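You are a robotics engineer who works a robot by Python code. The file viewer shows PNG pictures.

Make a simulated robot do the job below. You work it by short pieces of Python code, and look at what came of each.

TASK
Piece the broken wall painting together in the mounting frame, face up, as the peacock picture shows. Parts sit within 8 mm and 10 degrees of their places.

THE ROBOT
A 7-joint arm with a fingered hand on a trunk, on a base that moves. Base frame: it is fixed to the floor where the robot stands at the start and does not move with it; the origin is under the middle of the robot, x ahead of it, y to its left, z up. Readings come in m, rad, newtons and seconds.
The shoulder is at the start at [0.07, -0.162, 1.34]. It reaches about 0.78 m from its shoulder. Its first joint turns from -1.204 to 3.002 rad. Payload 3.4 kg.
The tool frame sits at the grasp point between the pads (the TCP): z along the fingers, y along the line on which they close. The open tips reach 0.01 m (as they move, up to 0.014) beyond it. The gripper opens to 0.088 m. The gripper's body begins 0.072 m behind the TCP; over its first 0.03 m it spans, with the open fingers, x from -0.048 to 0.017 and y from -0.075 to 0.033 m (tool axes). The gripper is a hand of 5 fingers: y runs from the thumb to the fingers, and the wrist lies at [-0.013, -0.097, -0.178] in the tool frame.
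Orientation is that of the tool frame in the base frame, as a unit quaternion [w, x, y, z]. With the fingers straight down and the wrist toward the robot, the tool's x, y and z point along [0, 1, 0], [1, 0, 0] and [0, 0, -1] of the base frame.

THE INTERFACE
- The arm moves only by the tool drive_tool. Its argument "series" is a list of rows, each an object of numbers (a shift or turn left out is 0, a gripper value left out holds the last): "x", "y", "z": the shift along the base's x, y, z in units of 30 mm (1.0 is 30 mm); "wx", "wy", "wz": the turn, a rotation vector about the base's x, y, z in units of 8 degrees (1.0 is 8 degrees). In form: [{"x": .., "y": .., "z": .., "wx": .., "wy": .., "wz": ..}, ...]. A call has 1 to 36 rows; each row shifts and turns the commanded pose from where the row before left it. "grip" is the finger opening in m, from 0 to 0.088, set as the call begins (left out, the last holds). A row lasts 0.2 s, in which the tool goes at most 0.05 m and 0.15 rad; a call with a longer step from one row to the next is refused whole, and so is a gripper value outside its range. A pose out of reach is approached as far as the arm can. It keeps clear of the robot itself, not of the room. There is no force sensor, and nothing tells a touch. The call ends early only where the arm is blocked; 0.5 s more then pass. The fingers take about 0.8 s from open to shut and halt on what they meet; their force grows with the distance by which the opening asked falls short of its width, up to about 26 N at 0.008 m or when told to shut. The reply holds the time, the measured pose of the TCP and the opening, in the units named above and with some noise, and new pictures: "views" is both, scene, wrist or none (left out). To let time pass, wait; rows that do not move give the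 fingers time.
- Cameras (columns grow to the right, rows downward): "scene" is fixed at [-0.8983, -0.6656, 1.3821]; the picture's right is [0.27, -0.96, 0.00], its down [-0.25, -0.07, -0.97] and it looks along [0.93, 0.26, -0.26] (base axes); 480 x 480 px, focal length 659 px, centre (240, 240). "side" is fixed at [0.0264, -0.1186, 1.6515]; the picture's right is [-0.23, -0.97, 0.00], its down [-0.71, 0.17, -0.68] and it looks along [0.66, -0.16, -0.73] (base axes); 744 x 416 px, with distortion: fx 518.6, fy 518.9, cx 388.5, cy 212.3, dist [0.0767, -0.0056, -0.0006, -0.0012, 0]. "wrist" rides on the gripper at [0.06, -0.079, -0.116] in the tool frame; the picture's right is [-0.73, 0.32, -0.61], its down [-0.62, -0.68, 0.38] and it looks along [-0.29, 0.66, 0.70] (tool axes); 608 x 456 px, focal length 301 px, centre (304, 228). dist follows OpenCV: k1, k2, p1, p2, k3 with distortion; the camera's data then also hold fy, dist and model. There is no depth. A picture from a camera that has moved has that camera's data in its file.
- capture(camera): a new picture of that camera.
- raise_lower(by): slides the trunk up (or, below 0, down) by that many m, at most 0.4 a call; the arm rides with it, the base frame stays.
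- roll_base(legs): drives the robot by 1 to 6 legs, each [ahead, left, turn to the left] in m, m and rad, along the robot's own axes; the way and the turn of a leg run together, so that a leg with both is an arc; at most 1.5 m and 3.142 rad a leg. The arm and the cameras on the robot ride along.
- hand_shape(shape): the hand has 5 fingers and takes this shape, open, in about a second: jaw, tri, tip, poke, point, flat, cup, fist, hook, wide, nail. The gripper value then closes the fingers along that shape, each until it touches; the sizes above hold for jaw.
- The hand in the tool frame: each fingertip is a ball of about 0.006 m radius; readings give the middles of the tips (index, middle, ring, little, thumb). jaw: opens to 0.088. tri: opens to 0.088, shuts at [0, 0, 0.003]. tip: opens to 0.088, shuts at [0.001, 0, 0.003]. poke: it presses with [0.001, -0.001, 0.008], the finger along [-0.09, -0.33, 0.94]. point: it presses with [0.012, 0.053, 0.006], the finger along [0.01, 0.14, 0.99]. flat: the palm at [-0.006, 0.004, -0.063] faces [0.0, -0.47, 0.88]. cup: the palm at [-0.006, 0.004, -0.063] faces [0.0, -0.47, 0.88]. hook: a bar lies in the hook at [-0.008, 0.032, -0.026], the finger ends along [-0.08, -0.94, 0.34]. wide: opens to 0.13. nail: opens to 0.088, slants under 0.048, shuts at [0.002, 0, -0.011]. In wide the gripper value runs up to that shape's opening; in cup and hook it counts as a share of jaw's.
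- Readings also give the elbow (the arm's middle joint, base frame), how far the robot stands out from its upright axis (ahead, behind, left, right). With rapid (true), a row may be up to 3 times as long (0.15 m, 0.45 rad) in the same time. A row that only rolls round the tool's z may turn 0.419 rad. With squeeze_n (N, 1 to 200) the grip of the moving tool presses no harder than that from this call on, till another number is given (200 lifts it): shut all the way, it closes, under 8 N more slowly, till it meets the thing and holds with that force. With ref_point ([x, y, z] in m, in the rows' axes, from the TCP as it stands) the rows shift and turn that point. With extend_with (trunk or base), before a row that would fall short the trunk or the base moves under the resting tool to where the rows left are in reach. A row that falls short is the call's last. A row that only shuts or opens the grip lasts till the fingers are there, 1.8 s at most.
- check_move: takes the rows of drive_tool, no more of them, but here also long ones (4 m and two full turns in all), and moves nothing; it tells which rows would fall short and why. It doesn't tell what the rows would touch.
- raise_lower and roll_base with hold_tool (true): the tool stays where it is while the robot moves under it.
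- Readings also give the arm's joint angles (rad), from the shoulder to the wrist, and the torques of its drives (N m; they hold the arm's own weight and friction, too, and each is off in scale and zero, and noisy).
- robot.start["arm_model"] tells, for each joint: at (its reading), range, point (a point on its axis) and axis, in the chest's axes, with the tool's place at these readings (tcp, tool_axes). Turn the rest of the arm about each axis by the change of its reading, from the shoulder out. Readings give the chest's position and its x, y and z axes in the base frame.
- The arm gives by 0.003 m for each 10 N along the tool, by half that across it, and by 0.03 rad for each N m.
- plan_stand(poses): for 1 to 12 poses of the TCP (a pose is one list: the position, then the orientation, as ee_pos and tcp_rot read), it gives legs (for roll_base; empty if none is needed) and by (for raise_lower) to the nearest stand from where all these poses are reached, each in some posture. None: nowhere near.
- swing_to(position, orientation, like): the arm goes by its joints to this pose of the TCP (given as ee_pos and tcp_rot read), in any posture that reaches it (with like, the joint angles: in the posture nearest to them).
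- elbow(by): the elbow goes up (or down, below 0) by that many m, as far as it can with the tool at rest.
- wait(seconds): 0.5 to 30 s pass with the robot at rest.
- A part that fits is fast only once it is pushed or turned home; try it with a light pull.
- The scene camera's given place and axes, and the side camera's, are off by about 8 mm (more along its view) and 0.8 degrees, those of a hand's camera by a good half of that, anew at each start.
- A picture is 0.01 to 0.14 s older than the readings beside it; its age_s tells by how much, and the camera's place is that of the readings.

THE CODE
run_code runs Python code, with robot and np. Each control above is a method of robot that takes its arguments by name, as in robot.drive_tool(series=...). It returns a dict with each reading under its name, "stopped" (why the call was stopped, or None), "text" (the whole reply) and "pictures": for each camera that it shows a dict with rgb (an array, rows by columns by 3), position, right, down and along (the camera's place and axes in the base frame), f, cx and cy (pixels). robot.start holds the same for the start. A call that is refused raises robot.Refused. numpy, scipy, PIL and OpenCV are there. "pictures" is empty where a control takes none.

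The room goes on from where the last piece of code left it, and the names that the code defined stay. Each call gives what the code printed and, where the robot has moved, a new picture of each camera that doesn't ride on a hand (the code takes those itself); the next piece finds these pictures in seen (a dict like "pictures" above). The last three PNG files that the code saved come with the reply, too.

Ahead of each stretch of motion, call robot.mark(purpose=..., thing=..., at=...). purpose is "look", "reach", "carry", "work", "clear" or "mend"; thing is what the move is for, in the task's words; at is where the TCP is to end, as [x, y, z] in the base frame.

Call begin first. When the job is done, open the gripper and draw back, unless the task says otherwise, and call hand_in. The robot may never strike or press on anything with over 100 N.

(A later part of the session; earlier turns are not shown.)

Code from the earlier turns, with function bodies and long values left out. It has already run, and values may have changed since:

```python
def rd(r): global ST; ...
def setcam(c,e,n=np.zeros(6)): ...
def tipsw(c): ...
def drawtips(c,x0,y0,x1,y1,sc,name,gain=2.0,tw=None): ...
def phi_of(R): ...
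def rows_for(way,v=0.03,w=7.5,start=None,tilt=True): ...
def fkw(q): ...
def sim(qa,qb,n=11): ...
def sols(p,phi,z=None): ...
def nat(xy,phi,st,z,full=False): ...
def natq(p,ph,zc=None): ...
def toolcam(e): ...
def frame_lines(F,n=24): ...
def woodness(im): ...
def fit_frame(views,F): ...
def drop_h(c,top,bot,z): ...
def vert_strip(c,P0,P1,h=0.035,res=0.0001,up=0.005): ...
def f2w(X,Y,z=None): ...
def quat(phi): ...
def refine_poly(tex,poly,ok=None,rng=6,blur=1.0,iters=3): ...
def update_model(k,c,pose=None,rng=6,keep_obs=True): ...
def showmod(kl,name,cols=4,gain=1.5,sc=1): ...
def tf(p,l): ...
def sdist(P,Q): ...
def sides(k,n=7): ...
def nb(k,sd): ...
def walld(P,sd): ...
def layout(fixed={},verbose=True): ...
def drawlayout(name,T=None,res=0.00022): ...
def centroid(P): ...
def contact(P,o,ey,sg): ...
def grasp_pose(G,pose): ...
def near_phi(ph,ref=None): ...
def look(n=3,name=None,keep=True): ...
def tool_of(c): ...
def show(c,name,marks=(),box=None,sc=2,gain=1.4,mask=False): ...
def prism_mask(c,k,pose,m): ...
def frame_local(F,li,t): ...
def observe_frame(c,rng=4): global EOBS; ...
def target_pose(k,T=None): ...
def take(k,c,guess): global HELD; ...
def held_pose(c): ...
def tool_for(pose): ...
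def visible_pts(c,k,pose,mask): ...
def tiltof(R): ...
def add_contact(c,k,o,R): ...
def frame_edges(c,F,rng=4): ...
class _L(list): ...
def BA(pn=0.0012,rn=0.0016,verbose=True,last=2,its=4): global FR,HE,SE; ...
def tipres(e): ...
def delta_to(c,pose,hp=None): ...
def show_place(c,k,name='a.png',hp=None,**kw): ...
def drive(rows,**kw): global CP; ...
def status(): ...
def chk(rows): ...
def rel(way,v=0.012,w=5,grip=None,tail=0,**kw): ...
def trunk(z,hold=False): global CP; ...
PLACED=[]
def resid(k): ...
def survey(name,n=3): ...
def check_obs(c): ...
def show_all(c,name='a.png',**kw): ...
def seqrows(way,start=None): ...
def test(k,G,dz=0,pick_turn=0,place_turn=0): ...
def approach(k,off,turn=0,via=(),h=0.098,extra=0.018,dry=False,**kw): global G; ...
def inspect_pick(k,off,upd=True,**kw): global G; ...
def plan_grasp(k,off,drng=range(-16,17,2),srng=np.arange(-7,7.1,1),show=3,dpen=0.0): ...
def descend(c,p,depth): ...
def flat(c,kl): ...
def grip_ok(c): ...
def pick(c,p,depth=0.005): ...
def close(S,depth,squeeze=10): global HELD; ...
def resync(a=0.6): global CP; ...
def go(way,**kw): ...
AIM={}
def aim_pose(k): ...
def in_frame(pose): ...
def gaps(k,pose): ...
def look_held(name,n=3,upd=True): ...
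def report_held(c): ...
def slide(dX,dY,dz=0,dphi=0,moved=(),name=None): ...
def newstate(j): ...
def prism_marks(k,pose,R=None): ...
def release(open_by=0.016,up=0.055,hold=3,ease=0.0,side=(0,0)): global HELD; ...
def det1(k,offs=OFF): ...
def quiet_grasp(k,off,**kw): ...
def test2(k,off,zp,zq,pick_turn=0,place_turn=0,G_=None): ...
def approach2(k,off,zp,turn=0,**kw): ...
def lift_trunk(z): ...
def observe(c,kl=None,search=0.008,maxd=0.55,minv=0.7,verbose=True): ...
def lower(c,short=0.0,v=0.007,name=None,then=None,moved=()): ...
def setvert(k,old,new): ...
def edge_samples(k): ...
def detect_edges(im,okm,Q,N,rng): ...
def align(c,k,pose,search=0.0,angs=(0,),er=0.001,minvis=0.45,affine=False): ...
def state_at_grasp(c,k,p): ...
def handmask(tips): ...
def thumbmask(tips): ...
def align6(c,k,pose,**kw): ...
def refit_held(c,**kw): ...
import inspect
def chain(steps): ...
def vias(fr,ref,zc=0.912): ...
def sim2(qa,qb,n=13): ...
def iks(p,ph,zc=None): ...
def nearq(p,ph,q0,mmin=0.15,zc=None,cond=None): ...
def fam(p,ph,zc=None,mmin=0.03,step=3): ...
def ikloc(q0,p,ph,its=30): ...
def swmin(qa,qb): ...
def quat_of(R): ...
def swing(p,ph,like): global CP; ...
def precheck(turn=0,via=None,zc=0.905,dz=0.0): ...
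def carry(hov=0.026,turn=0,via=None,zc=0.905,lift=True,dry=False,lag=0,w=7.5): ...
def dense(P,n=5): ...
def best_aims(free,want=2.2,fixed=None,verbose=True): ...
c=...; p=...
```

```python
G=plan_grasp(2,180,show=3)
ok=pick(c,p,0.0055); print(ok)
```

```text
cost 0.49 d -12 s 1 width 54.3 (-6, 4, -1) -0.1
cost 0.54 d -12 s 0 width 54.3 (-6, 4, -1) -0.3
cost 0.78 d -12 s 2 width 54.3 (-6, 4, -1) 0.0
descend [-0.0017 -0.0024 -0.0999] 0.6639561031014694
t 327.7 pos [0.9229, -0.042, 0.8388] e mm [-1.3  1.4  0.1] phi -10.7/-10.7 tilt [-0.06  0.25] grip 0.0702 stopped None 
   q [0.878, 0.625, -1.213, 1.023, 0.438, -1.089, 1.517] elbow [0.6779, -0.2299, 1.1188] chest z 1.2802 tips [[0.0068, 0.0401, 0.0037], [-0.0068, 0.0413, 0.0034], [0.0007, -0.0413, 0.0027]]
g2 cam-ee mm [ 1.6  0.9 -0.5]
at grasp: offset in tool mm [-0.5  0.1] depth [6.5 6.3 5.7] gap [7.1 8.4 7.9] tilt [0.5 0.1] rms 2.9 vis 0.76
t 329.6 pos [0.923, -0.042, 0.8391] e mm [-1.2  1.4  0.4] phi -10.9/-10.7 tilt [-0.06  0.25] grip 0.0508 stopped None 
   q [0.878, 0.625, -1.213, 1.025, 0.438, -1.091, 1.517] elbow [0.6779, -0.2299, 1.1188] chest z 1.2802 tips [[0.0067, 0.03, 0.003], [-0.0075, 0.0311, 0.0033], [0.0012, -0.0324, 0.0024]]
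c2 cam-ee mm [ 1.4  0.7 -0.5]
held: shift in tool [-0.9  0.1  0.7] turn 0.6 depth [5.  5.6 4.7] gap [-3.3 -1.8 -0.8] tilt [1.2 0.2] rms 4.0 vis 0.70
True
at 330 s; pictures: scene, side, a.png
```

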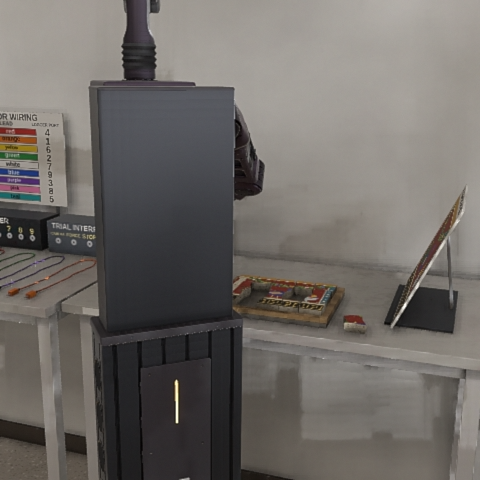

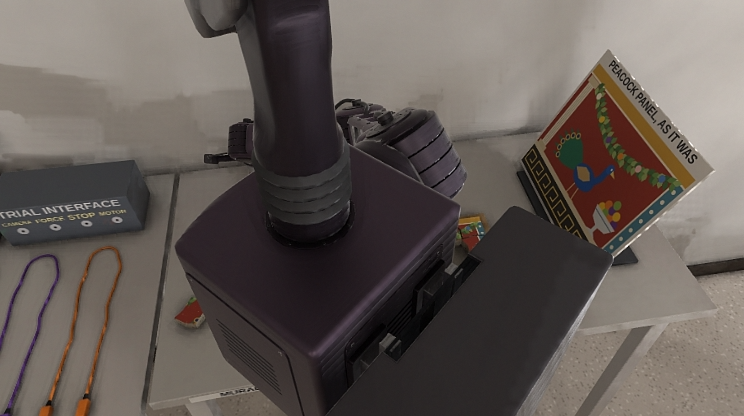

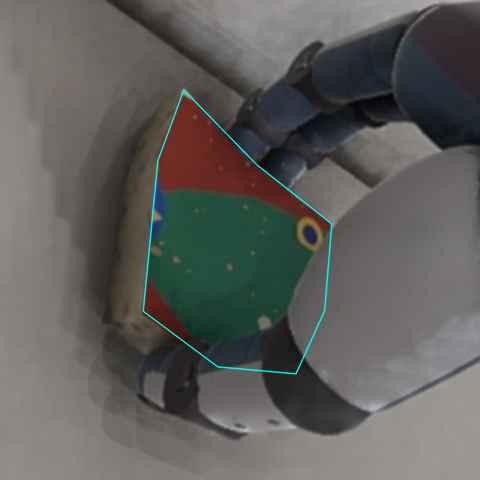

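```python
AIM[2]=(-0.3,-0.4,-1.0)
tg,ph=tool_for(aim_pose(2)); turn=near_phi(ph,165)-near_phi(ph); print(turn)
lift_trunk(1.39)
if precheck(turn=turn,zc=0.93) and carry(0.026,lift=False,turn=turn,zc=0.93,lag=8):
    c=look_held('p2a'); show_place(c,2)
```

```text
2.842170943040401e-14
t 331.4 pos [0.9236, -0.0416, 0.9499] e mm [-0.6  1.8  1.4] phi -10.9/-10.7 tilt [-0.06  0.25] grip 0.0494 stopped None 
   q [0.888, 0.627, -1.243, 1.023, 0.45, -1.082, 1.532] elbow [0.6802, -0.2305, 1.2294] chest z 1.391 tips [[0.0067, 0.03, 0.003], [-0.0075, 0.0311, 0.0033], [0.0008, -0.0321, 0.0026]]
phi -> 165 every row is in reach
t 337.5 pos [0.5777, -0.2972, 0.8763] e mm [-0.7 -1.3 -0.1] phi 164.8/165.2 tilt [-0.14  0.18] grip 0.0495 stopped None 
   q [1.016, 1.201, -2.328, 1.665, -0.922, 0.579, 0.705] elbow [0.6714, -0.3935, 1.3037] chest z 1.388 tips [[0.0067, 0.03, 0.003], [-0.0075, 0.0311, 0.0033], [0.0008, -0.0321, 0.0026]]
p2a cam-ee mm [-2.3  1.3 -0.5]
BA rms 0.44 HE [-5.1 -4.8 -0.8 -6.5  1.9 -5.8] z [0.8407 0.8527] FR [ 0.5958 -0.3399 -0.051   0.099   0.1286  0.0164  0.8413] contact [-1.1 -1.   0.5]
   p2a mm [-0.1 -0.6 -0.7] mrad [ 0.  -0.1 -0.6] pieces [1, 3, 6, 7, 12, 14, 15] edges 11
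in hand: moved [ 0.4 -0.3 -0.4] tilt [1.2 0.4] rms 6.6 vis 0.69 depth [5.2 5.8 5.4] gap [-2.8 -1.5 -1.5]
held piece: offset from place X,Y [-1.8 -2.3] yaw -0.9 above seat 25.1 world tilt [-0.7 -1.1] gaps {14: -0.2, 19: 4.7, 5: 4.3, 12: 7.4, 6: 5.4, 7: 0.2}
at 338 s; pictures: scene, side, a.png
```

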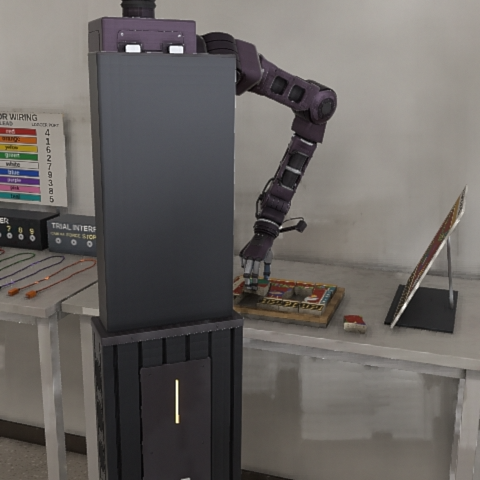

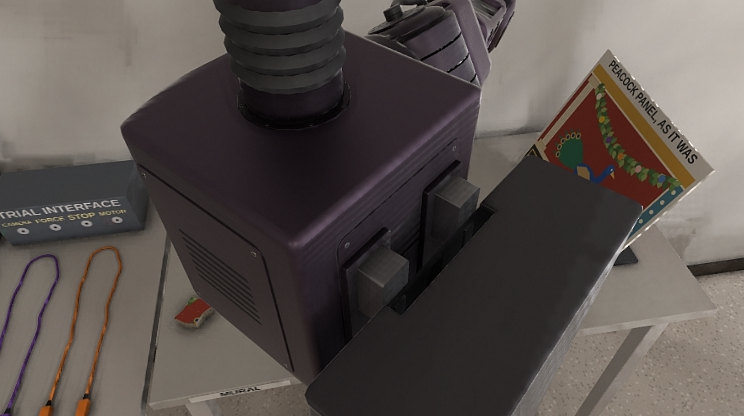

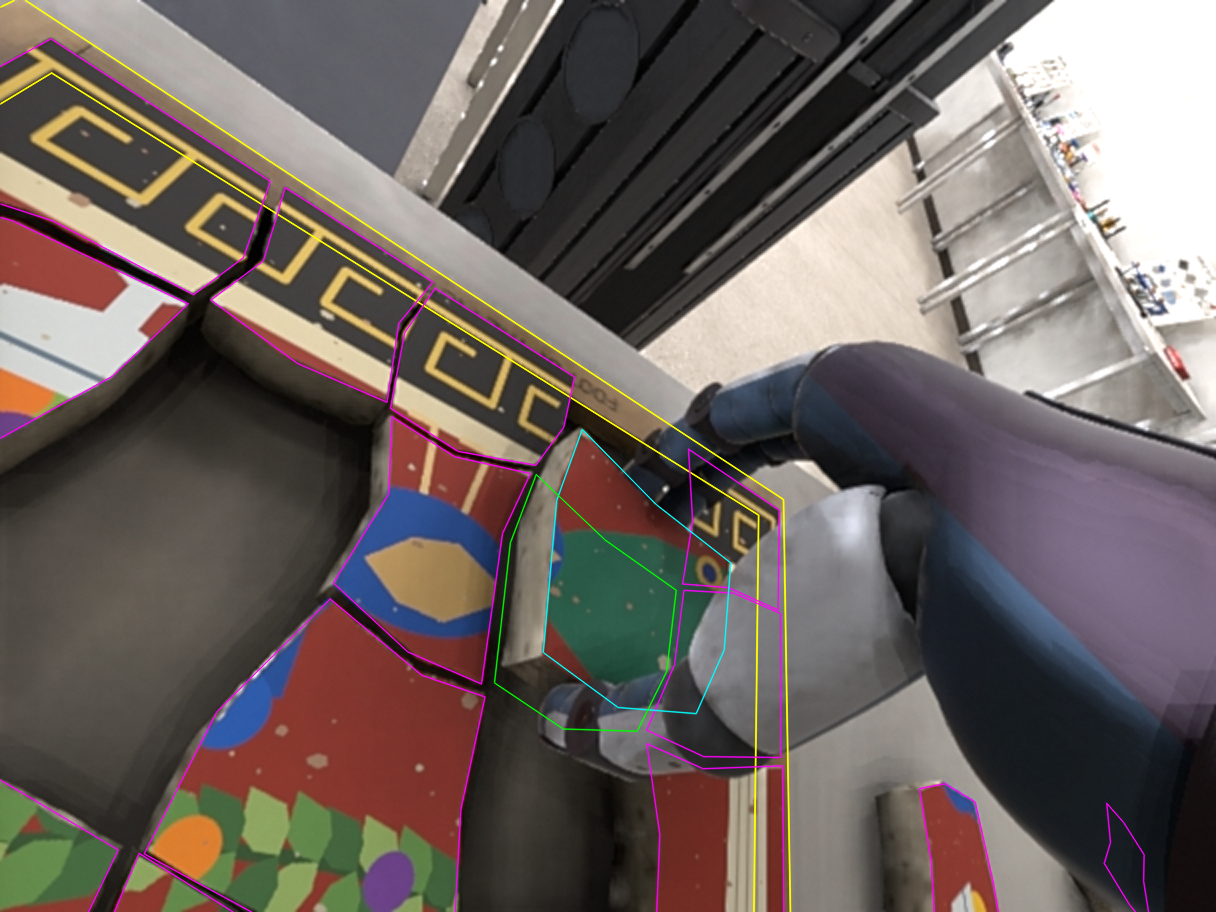

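```python
AIM[2]=(-0.6,-0.9,-1.0)
c=lower(c,0.0003,v=0.005,moved=[14]); show_place(c,2); print(resid(14))
```

```text
lower [  1.3   1.3 -24.8] -0.1 aimed gaps {14: 1.4, 19: 4.2, 5: 2.6, 12: 5.6, 6: 4.6, 7: 1.8}
t 339.2 pos [0.5793, -0.2956, 0.8519] e mm [ 0.  -0.2  0.4] phi 164.8/165.1 tilt [-0.14  0.18] grip 0.0495 stopped None 
   q [0.812, 1.147, -2.126, 1.539, -0.923, 0.614, 0.67] elbow [0.6609, -0.3924, 1.2761] chest z 1.3913 tips [[0.0067, 0.03, 0.003], [-0.0075, 0.0311, 0.0033], [0.0008, -0.0321, 0.0026]]
p2b cam-ee mm [-2.6  0.3 -1.6]
BA rms 0.43 HE [-5.1 -4.8 -0.8 -6.5  1.9 -5.8] z [0.8407 0.8527] FR [ 0.5958 -0.34   -0.0509  0.099   0.1286  0.0164  0.8413] contact [-1.  -1.   0.5]
   p2b mm [ 0.4  0.7 -0.5] mrad [-0.5  1.1  0.3] pieces [1, 3, 6, 7, 12, 14] edges 5
in hand: moved [ 0.2 -0.2 -0.3] tilt [1.4 0.7] rms 6.6 vis 0.70 depth [5.3 6.  5.8] gap [-2.6 -1.3 -1.7]
held piece: offset from place X,Y [ 0.  -0.1] yaw -0.9 above seat 0.6 world tilt [-0.8 -1.3] gaps {14: 2.2, 19: 4.2, 5: 1.6, 12: 4.6, 6: 4.1, 7: 2.7}
(0.2, -0.3, -0.9)
at 339 s; pictures: scene, side, a.png
```

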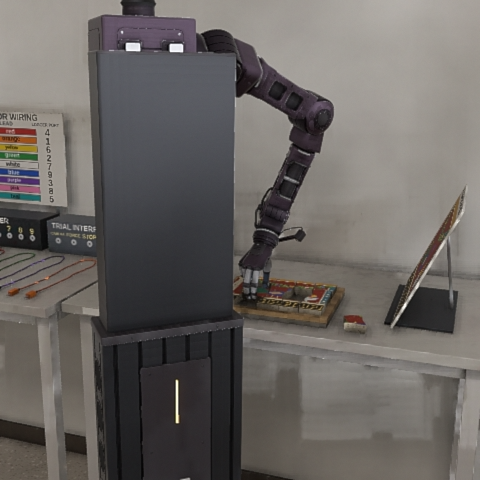

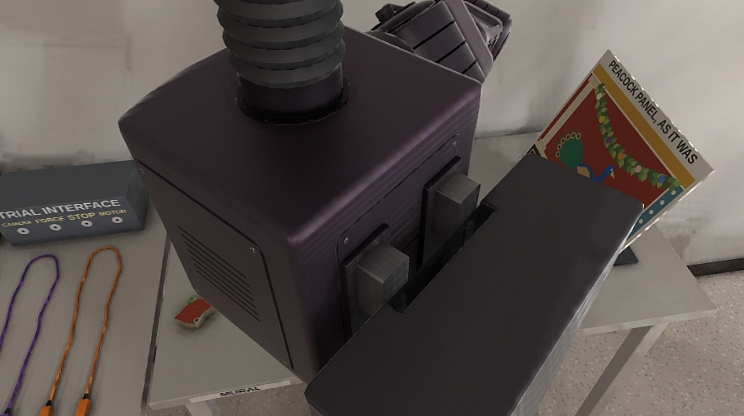

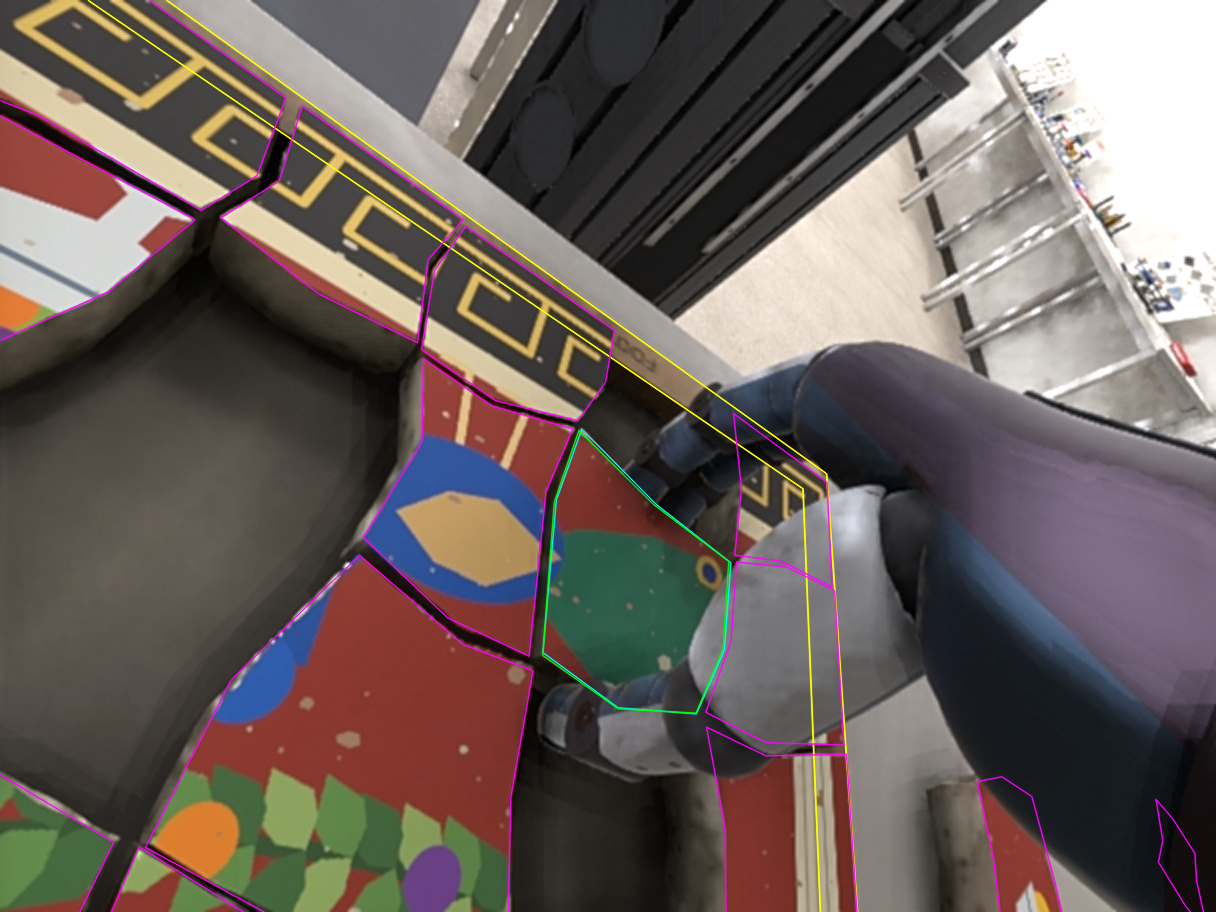

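```python
c=release(open_by=0.014,up=0.06); show_all(c)
BAIM=best_aims([13,15,17,11])
for zp in (1.36,1.39):
    for zq in (1.39,1.44): test2(17,90,zp,zq)
test2(17,0,1.39,1.44); test2(13,0,1.39,1.44); test2(15,90,1.39,1.44)
for k,o in ((17,90),(17,0),(13,0),(13,90),(13,180),(15,90),(15,0)): print(k,o); g=plan_grasp(k,o,show=2)
```

```text
t 341.6 pos [0.5792, -0.2955, 0.9107] e mm [-0.  -0.1 -0.3] phi 164.8/165.1 tilt [0.02 0.16] grip 0.0651 stopped None 
   q [0.951, 1.337, -2.121, 1.792, -1.145, 0.7, 0.89] elbow [0.6531, -0.4254, 1.324] chest z 1.39 tips [[0.0068, 0.0379, 0.003], [-0.0074, 0.0379, 0.0029], [-0.0002, -0.039, 0.0023]]
r2 cam-ee mm [-2.   0.7 -0.2]
BA rms 0.44 HE [-5.1 -4.8 -0.8 -6.5  2.  -5.8] z [0.8407 0.8527] FR [ 0.5958 -0.34   -0.0509  0.099   0.1286  0.0164  0.8413] contact [-1.  -1.   0.5]
   r2 mm [-0.  -0.1 -0.8] mrad [ 0.7  0.6 -0.5] pieces [1, 2, 3, 6, 7, 12, 14, 15, 19] edges 25
misfits {12: (array([ 0.1, -0. ]), np.float64(1.0), 2.9, np.float64(0.67))}
placed: {14: (0.2, -0.3, -0.9), 19: (0.2, 0.2, -1.4), 8: (0.7, -0.8, -0.5), 20: (0.4, 2.0, 3.1), 18: (1.2, 0.3, 0.5), 3: (0.2, -0.5, -0.0), 5: (-0.9, 0.5, -0.9), 12: (-0.4, 0.9, 0.3), 4: (-0.1, -0.3, 1.9), 16: (-1.2, -0.4, -2.0), 10: (-1.1, 0.8, 0.4), 9: (-0.6, 0.9, -0.6), 6: (0.8, 1.1, 0.0), 7: (0.4, 0.2, 0.3), 1: (-0.8, 0.6, 0.0), 2: (-0.2, 0.2, -0.4)}
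  piece 2 dz mm 0.6 tilt [-0.1 -0.2] rms 1.5 vis 0.95
gaps {14: 2.1, 19: 3.7, 5: 1.5, 12: 4.4, 6: 4.3, 7: 2.7}
13 (-0.1, 0.3, -0.7) {14: 4.3, 19: 2.0, 5: 3.1, 7: 2.0, 2: 2.1, 'foot': 1.5}
15 (-0.8, 0.1, -0.0) {14: 1.5, 20: 2.7, 18: 1.1, 3: 3.5, 6: 4.2, 7: 1.5, 1: 1.7, 11: 1.1}
17 (-0.7, 0.8, -0.1) {14: 4.1, 5: 3.6, 12: 1.9, 10: 2.1, 9: 3.9, 6: 1.9, 2: 2.1}
11 (-0.8, 2.8, 0.0) {14: 1.7, 20: 1.4, 16: 1.2, 9: 0.8, 6: -0.3, 15: 1.1}
17 trunk 1.36 1.39 phi 165 -> 151 -> 102 every row is in reach
17 trunk 1.36 1.44 phi 165 -> 151 -> 102 every row is in reach
17 trunk 1.39 1.39 phi 165 -> 151 -> 102 every row is in reach
17 trunk 1.39 1.44 phi 165 -> 151 -> 102 every row is in reach
17 trunk 1.39 1.44 phi 165 -> 58 -> 9 every row is in reach
13 trunk 1.39 1.44 phi 165 -> 58 -> -15 every row is in reach
15 trunk 1.39 1.44 phi 165 -> 171 -> 81 every row is in reach
17 90
cost 0.76 d 14 s -1 width 50.3 (8, -10, 3) -0.1
cost 0.90 d 16 s -1 width 50.3 (6, -12, 1) 0.0
17 0
cost 0.95 d 12 s 0 width 37.1 (-14, 5, 1) 0.2
cost 0.99 d 10 s 1 width 37.2 (-12, 7, 3) -0.3
13 0
cost 4.04 d -12 s 1 width 49.8 (3, -5, 12) 0.5
cost 4.07 d -10 s 2 width 49.8 (1, -7, 10) 0.7
13 90
cost 9.31 d 0 s -4 width 54.3 (10, -3, -16) -0.9
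cost 9.45 d -2 s -4 width 54.1 (12, -1, -14) -1.2
13 180
cost 1.60 d 0 s 0 width 49.9 (0, 0, -9) -0.1
cost 1.71 d -2 s 0 width 49.7 (2, 2, -7) -0.6
15 90
cost 0.18 d -6 s 0 width 53.4 (2, 1, 1) -0.2
cost 1.13 d -6 s 1 width 53.4 (11, 1, 1) -0.3
15 0
cost 0.34 d 4 s 1 width 46.8 (3, -4, 0) -0.3
cost 0.72 d 2 s 0 width 46.8 (5, -2, 2) -0.5
at 342 s; pictures: scene, side, a.png
```

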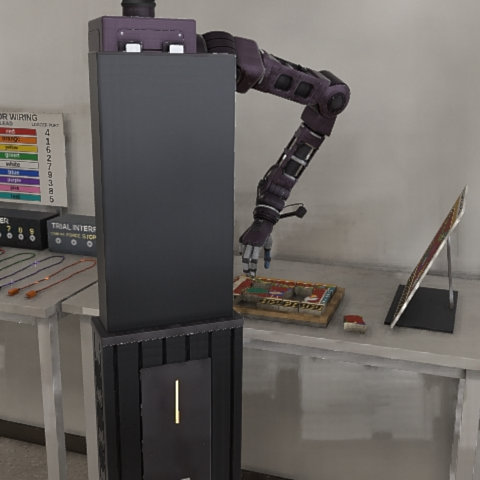

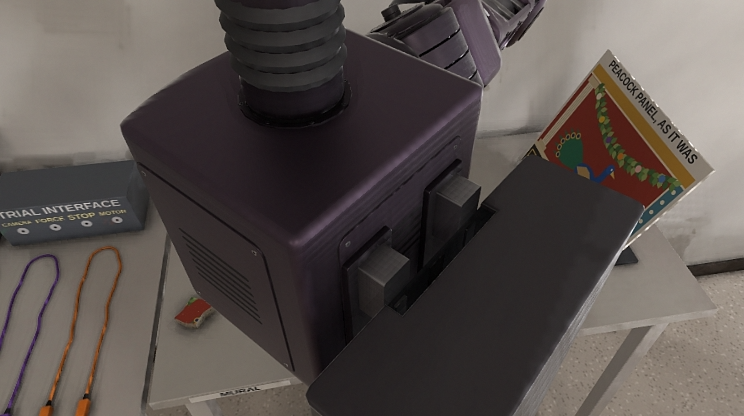

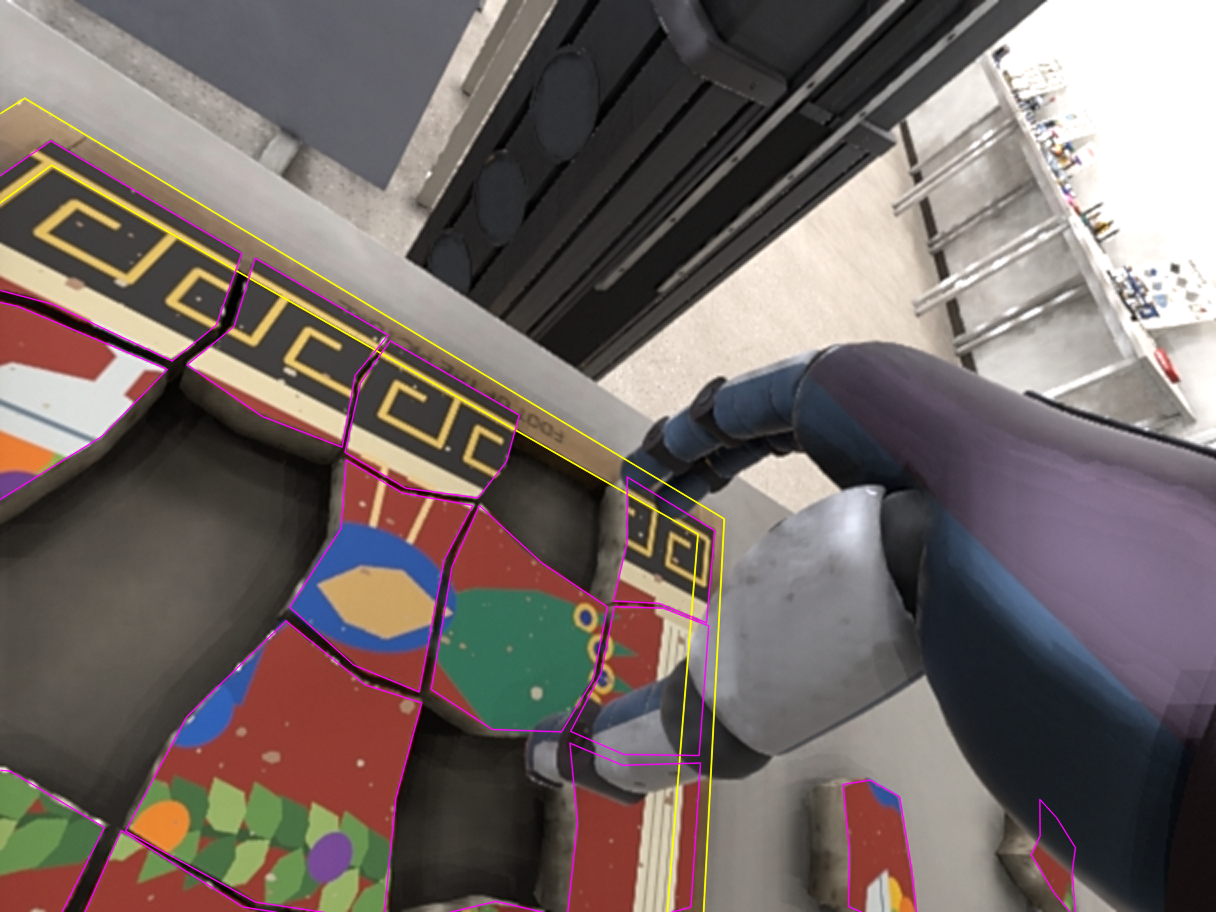

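```python
if approach2(17,90,ST['chest position'][2]):
    c,p=inspect_pick(17,90)
```

```text
cost 0.76 d 14 s -1 width 50.3 (8, -10, 3) -0.1
t 345.2 pos [0.5979, 0.1031, 0.9392] e mm [1.2 1.4 0.5] phi 149.7/149.8 tilt [-0.37  0.18] grip 0.0693 stopped None 
   q [1.164, 0.417, -1.913, 1.304, -1.051, 0.738, 1.696] elbow [0.6876, -0.15, 1.2636] chest z 1.3886 tips [[0.0066, 0.0402, 0.004], [-0.007, 0.0401, 0.003], [-0.0002, -0.0413, 0.003]]
h17 cam-ee mm [-2.   1.5 -1.4]
BA rms 0.44 HE [-5.1 -4.8 -0.7 -6.4  1.9 -5.8] z [0.8407 0.8527] FR [ 0.5958 -0.34   -0.051   0.099   0.1286  0.0164  0.8413] contact [-1.1 -1.   0.4]
   h17 mm [-0.5  2.4  1.4] mrad [-1.2 -0.3  0. ] pieces [17] edges 0
placed: {14: (0.2, -0.3, -0.9), 19: (0.2, 0.2, -1.4), 8: (0.7, -0.8, -0.5), 20: (0.4, 2.0, 3.1), 18: (1.2, 0.3, 0.5), 3: (0.2, -0.5, -0.0), 5: (-0.9, 0.5, -0.9), 12: (-0.4, 0.9, 0.3), 4: (-0.1, -0.3, 1.9), 16: (-1.2, -0.4, -2.0), 10: (-1.1, 0.8, 0.4), 9: (-0.6, 0.9, -0.6), 6: (0.8, 1.1, 0.0), 7: (0.4, 0.2, 0.3), 1: (-0.8, 0.6, 0.0), 2: (-0.2, 0.2, -0.4)}
vis 1.0 rms 1.0956280930112372
cost 0.79 d 14 s -1 width 50.3 (8, -10, 3) 0.0
cost 0.83 d 16 s 0 width 50.4 (6, -12, 1) -0.1
clearance to others mm 138.6 to itself [9.  8.9 9. ]
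at 345 s; pictures: scene, side, a.png, b.png
```

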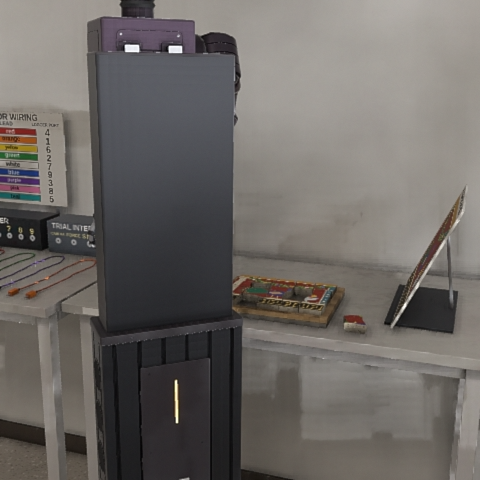

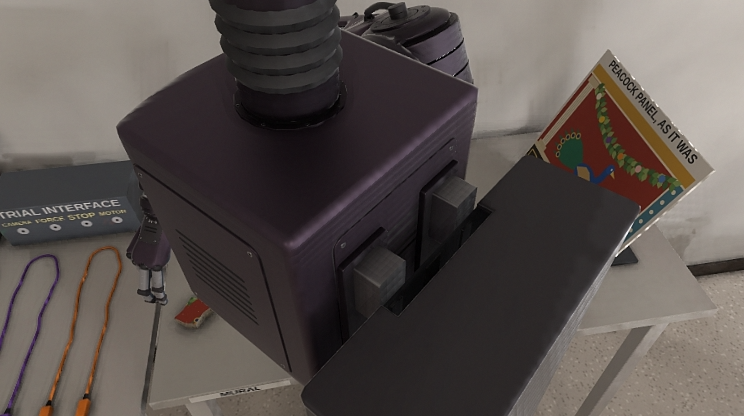

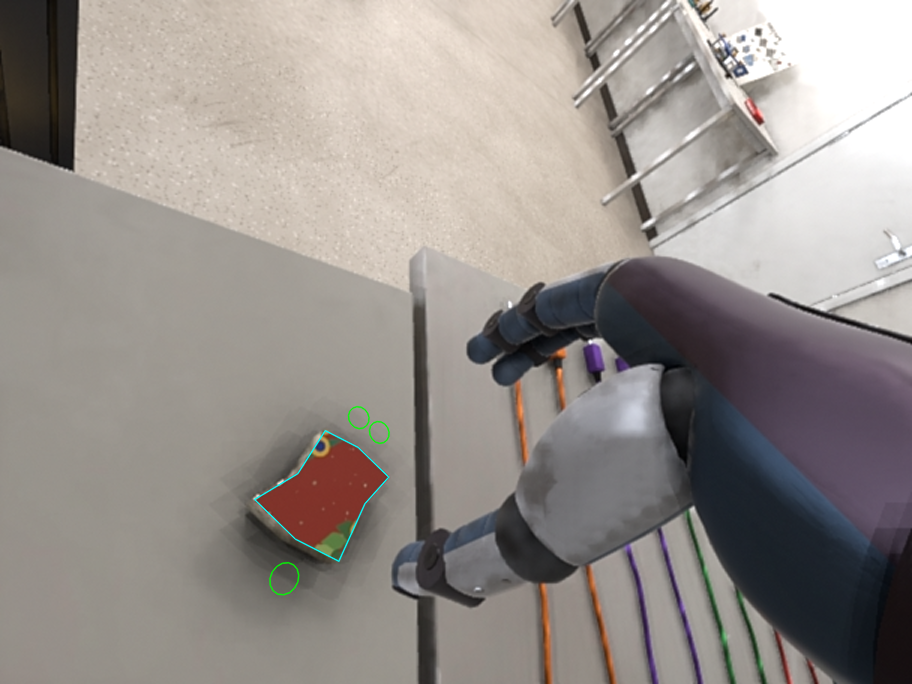

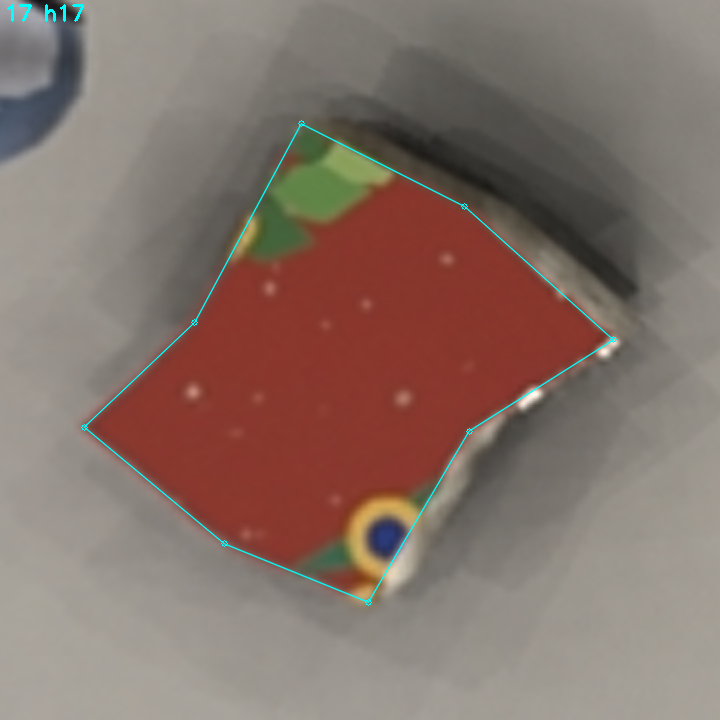

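```python
setvert(17,(368,602),(377,605)); setvert(17,(469,431),(470,435))
layout(); G=plan_grasp(17,90,show=2)
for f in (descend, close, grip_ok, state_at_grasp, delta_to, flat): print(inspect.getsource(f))
S=descend(c,p,0.0035)
```

```text
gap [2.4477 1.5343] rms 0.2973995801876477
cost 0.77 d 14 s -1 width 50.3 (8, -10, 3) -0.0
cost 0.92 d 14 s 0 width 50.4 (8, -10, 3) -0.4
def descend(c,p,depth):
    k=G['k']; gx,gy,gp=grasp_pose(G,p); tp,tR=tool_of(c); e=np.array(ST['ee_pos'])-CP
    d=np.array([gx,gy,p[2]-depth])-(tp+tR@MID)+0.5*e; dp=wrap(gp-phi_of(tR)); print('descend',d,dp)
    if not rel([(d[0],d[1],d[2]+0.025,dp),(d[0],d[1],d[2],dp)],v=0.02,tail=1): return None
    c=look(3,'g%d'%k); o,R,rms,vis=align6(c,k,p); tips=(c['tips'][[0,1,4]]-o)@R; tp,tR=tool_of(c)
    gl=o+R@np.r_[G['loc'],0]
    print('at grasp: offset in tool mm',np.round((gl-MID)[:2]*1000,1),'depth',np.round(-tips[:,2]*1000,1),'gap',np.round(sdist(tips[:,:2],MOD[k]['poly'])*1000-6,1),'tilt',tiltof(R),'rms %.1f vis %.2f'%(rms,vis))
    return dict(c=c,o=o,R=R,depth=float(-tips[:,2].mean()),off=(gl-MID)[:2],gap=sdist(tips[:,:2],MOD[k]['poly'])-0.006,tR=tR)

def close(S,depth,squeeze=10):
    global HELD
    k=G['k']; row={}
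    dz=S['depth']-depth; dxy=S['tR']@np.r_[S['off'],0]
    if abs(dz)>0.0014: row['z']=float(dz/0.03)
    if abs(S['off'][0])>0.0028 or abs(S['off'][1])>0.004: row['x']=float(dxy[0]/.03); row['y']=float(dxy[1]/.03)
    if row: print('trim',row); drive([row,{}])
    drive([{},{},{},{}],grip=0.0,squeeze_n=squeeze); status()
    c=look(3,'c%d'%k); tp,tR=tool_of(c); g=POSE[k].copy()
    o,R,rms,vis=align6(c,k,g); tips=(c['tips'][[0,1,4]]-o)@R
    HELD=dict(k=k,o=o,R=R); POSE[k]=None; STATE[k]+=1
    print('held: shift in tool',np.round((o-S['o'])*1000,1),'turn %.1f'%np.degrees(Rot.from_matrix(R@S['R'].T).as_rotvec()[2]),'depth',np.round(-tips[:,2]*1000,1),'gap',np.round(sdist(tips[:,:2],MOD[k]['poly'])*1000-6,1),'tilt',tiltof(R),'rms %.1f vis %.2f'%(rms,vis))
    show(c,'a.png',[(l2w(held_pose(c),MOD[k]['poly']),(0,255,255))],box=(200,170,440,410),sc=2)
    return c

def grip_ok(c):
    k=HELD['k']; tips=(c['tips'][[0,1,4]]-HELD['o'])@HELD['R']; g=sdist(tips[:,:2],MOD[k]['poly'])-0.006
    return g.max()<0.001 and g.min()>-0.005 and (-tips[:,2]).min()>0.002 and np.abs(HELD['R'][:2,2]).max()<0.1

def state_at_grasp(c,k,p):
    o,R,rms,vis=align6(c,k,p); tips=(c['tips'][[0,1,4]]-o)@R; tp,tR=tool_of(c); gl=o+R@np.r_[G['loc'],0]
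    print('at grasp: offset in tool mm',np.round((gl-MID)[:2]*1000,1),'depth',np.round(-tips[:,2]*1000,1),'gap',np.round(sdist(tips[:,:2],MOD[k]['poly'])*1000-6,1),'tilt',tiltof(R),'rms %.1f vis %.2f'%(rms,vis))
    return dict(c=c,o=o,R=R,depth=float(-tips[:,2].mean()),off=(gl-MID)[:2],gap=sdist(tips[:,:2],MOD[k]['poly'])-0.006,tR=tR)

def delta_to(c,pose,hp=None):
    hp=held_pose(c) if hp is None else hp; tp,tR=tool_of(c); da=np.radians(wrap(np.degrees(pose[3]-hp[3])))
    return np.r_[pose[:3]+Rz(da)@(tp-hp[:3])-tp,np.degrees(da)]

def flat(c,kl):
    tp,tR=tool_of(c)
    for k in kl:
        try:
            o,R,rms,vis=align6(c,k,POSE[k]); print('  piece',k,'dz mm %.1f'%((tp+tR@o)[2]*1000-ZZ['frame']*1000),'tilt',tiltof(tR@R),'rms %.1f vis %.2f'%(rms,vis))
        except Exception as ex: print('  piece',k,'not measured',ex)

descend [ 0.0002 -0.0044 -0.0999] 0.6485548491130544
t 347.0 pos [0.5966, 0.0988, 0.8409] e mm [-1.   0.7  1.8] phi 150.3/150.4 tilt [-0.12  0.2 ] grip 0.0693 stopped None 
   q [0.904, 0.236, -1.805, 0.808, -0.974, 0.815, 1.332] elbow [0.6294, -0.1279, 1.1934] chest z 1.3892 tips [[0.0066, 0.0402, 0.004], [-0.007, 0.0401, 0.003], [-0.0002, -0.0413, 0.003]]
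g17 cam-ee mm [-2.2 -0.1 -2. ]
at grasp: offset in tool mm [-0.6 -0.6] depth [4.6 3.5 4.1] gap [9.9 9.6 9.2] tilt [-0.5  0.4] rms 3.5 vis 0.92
at 347 s; pictures: scene, side
```

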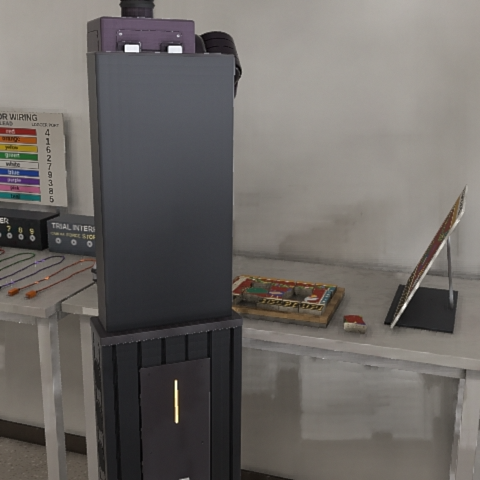

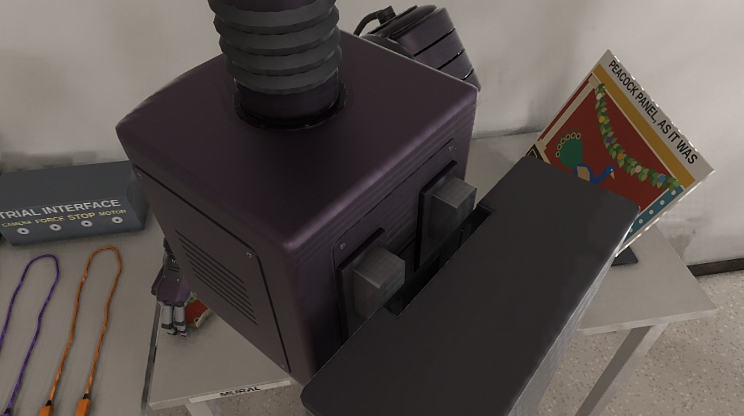

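```python
c=close(S,0.004); print(grip_ok(c)); refit_held(c,touch=True)
BAIM=best_aims([13,15,17,11])
```

```text
t 349.1 pos [0.5971, 0.0986, 0.8409] e mm [-0.5  0.5  1.8] phi 150.3/150.4 tilt [0.04 0.16] grip 0.045 stopped None 
   q [0.904, 0.236, -1.806, 0.812, -0.976, 0.813, 1.333] elbow [0.6352, -0.1269, 1.1932] chest z 1.3891 tips [[0.0064, 0.0276, 0.0031], [-0.0069, 0.0275, 0.0035], [0.0004, -0.0312, 0.0037]]
c17 cam-ee mm [-2.2 -0.2 -2.1]
held: shift in tool [ 0.5 -0.5 -0.1] turn 0.5 depth [4.1 4.3 4.7] gap [-2.2 -2.2 -1.4] tilt [-0.7  0.1] rms 5.5 vis 0.85
True
o [ 2.4 -3.8 -1.3] depth [4.3 4.5 5. ] gap [-2.  -2.  -1.6] tilt [-0.8  0.2] rms 5.5 vis 0.85
13 (0.0, 0.2, -0.8) {14: 4.3, 19: 2.0, 5: 3.1, 7: 2.0, 2: 2.1, 'foot': 1.5}
15 (-0.8, 0.2, -0.0) {14: 1.5, 20: 2.7, 18: 1.1, 3: 3.5, 6: 4.2, 7: 1.5, 1: 1.7, 11: 1.1}
17 (-0.7, 0.9, -0.1) {5: 3.0, 12: 1.8, 10: 1.5, 9: 4.0, 6: 2.0, 2: 1.5}
11 (-0.8, 2.8, 0.0) {14: 1.7, 20: 1.4, 16: 1.2, 9: 0.8, 6: -0.3, 15: 1.1}
at 349 s; pictures: scene, side, a.png
```

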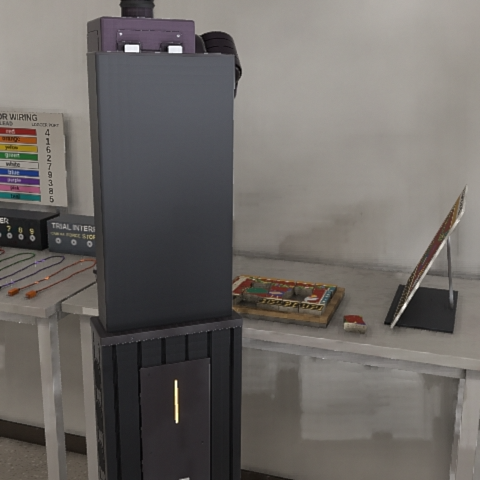

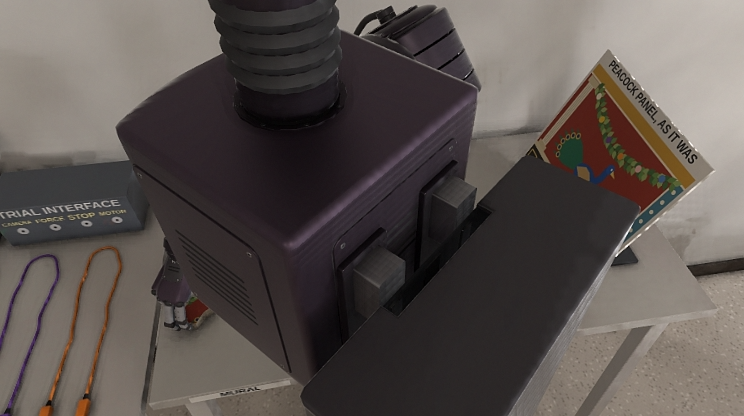

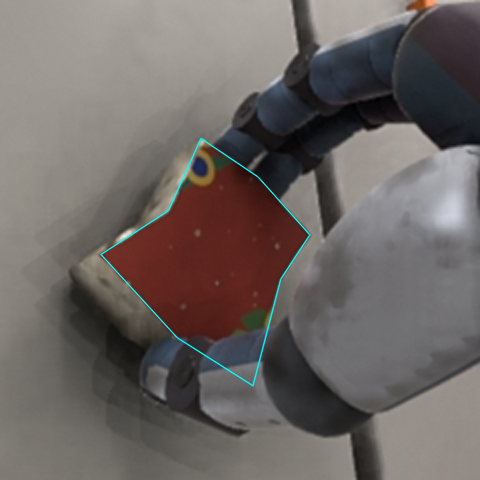

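```python
AIM[17]=(-0.7,0.9,-0.1)
if precheck(zc=0.912) and carry(0.027,zc=0.912):
    c=look_held('p17a'); show_place(c,17)
```

```text
phi -> 101 every row is in reach
t 352.7 pos [0.6255, -0.2906, 0.8792] e mm [-1.7 -2.   0.5] phi 101.3/101.3 tilt [-0.1  -0.13] grip 0.0449 stopped None 
   q [0.08, 1.377, -1.314, 1.635, -0.098, 0.312, 0.62] elbow [0.608, -0.4617, 1.3035] chest z 1.388 tips [[0.0063, 0.0271, 0.0029], [-0.0069, 0.0275, 0.0035], [0.0004, -0.0312, 0.0037]]
p17a cam-ee mm [-1.3  1.6 -2.2]
BA rms 0.44 HE [-5.1 -4.8 -0.7 -6.4  1.9 -5.8] z [0.8407 0.8527] FR [ 0.5958 -0.34   -0.051   0.099   0.1286  0.0164  0.8412] contact [-1.1 -1.   0.4]
   p17a mm [0.3 0.2 1.1] mrad [ 1.1 -0.3  0.9] pieces [2, 5, 6, 7, 14, 15, 19] edges 18
in hand: moved [ 0.3 -0.2 -0.1] tilt [-0.5  0.2] rms 3.4 vis 0.85 depth [3.9 4.4 4.9] gap [-2.5 -2.  -1.6]
held piece: offset from place X,Y [-2.7 -0.4] yaw -0.5 above seat 27.8 world tilt [0.6 0.3] gaps {14: 3.5, 5: 3.1, 12: 2.2, 4: 6.6, 10: 3.4, 9: 5.5, 6: 1.1, 2: -0.5}
at 353 s; pictures: scene, side, a.png
```

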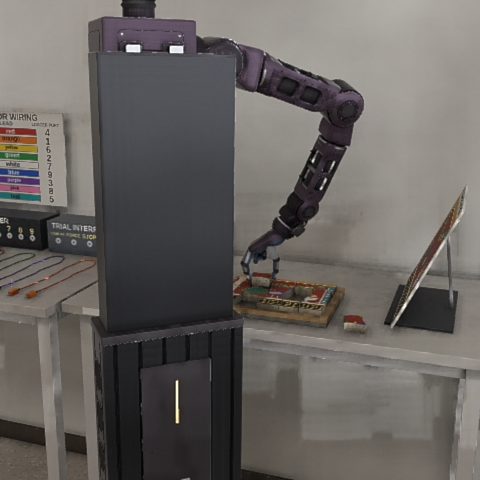

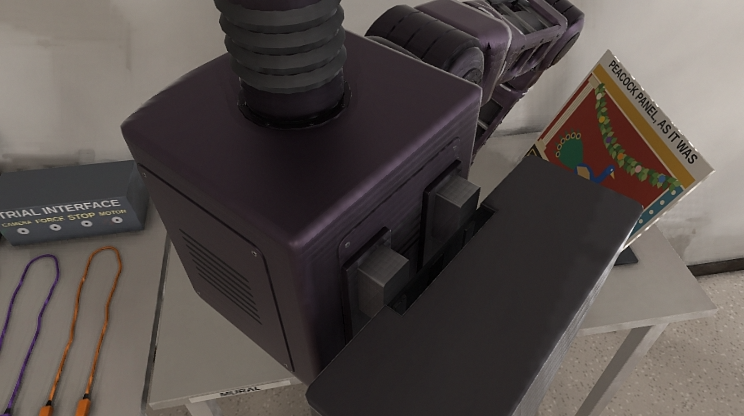

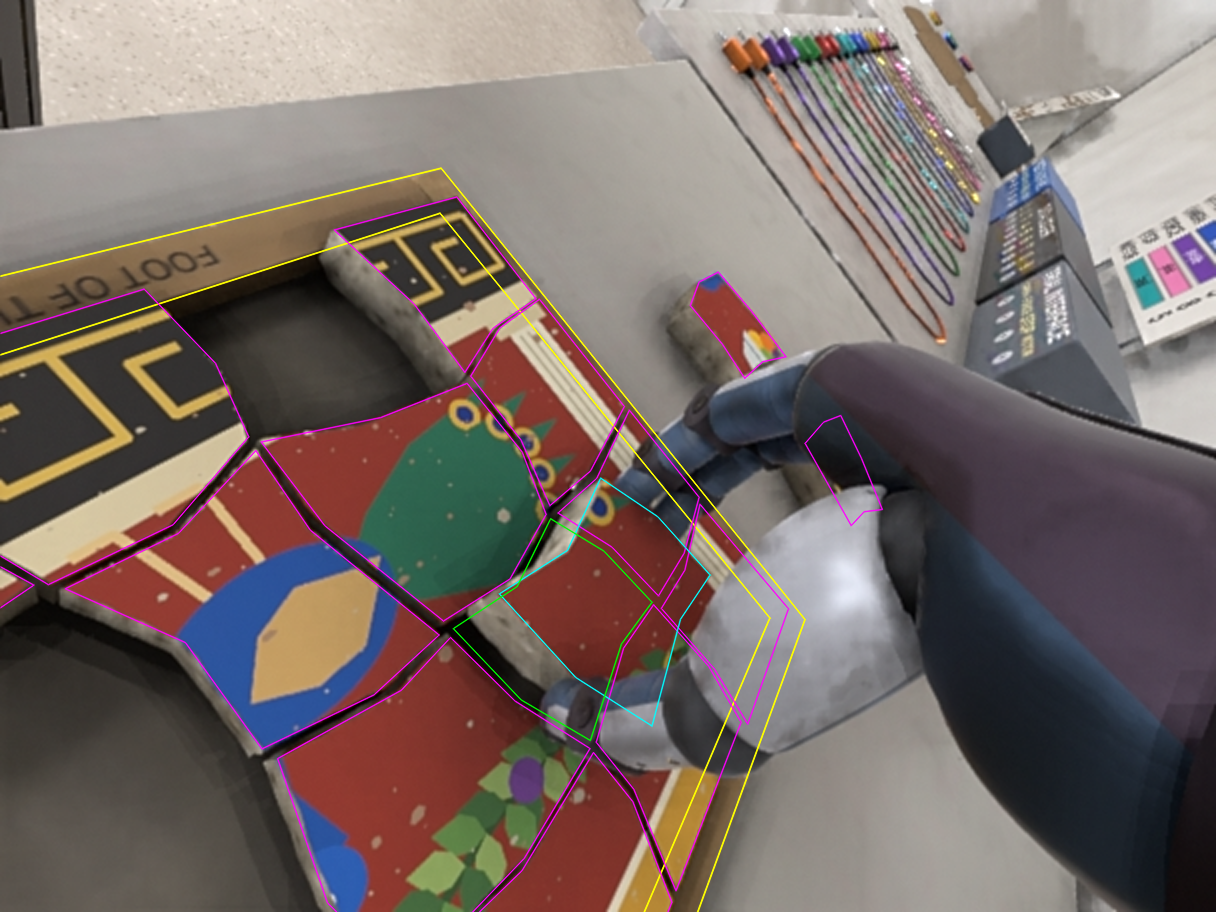

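```python
AIM[17]=(-1.0,0.5,-0.1)
c=lower(c,0.012,v=0.004); show_place(c,17)
```

```text
lower [  1.7   0.8 -15.8] 0.4 aimed gaps {14: 4.2, 5: 3.1, 12: 2.0, 4: 4.9, 10: 1.9, 9: 4.1, 6: 1.8, 2: 1.1}
t 354.4 pos [0.6286, -0.2886, 0.8642] e mm [0.7 0.4 1. ] phi 101.6/101.7 tilt [-0.13  0.1 ] grip 0.0451 stopped None 
   q [0.099, 1.325, -1.328, 1.562, -0.124, 0.34, 0.632] elbow [0.6098, -0.4536, 1.2879] chest z 1.3889 tips [[0.0063, 0.0271, 0.0029], [-0.0069, 0.0275, 0.0035], [0.0004, -0.0312, 0.0037]]
p17b cam-ee mm [-1.2  2.6 -0.4]
BA rms 0.44 HE [-5.1 -4.8 -0.7 -6.4  2.  -5.8] z [0.8407 0.8527] FR [ 0.5958 -0.34   -0.051   0.099   0.1286  0.0164  0.8413] contact [-1.1 -1.   0.4]
   p17b mm [-0.1  0.  -1.1] mrad [ 1.2 -1.1  0.1] pieces [2, 5, 6, 7, 14, 15, 19] edges 19
misfits {6: (array([-0. , -0.2]), np.float64(0.8), 5.0, np.float64(0.77))}
in hand: moved [ 0.1 -0.1 -0. ] tilt [0.1 0. ] rms 3.4 vis 0.86 depth [4.  4.6 4.9] gap [-2.5 -1.9 -1.6]
held piece: offset from place X,Y [-0.3  1.8] yaw -0.1 above seat 11.2 world tilt [-0.  -0.1] gaps {14: 5.6, 5: 2.8, 12: 1.0, 4: 4.1, 10: 0.9, 9: 4.4, 6: 2.9, 2: 2.0}
at 354 s; pictures: scene, side, a.png
```

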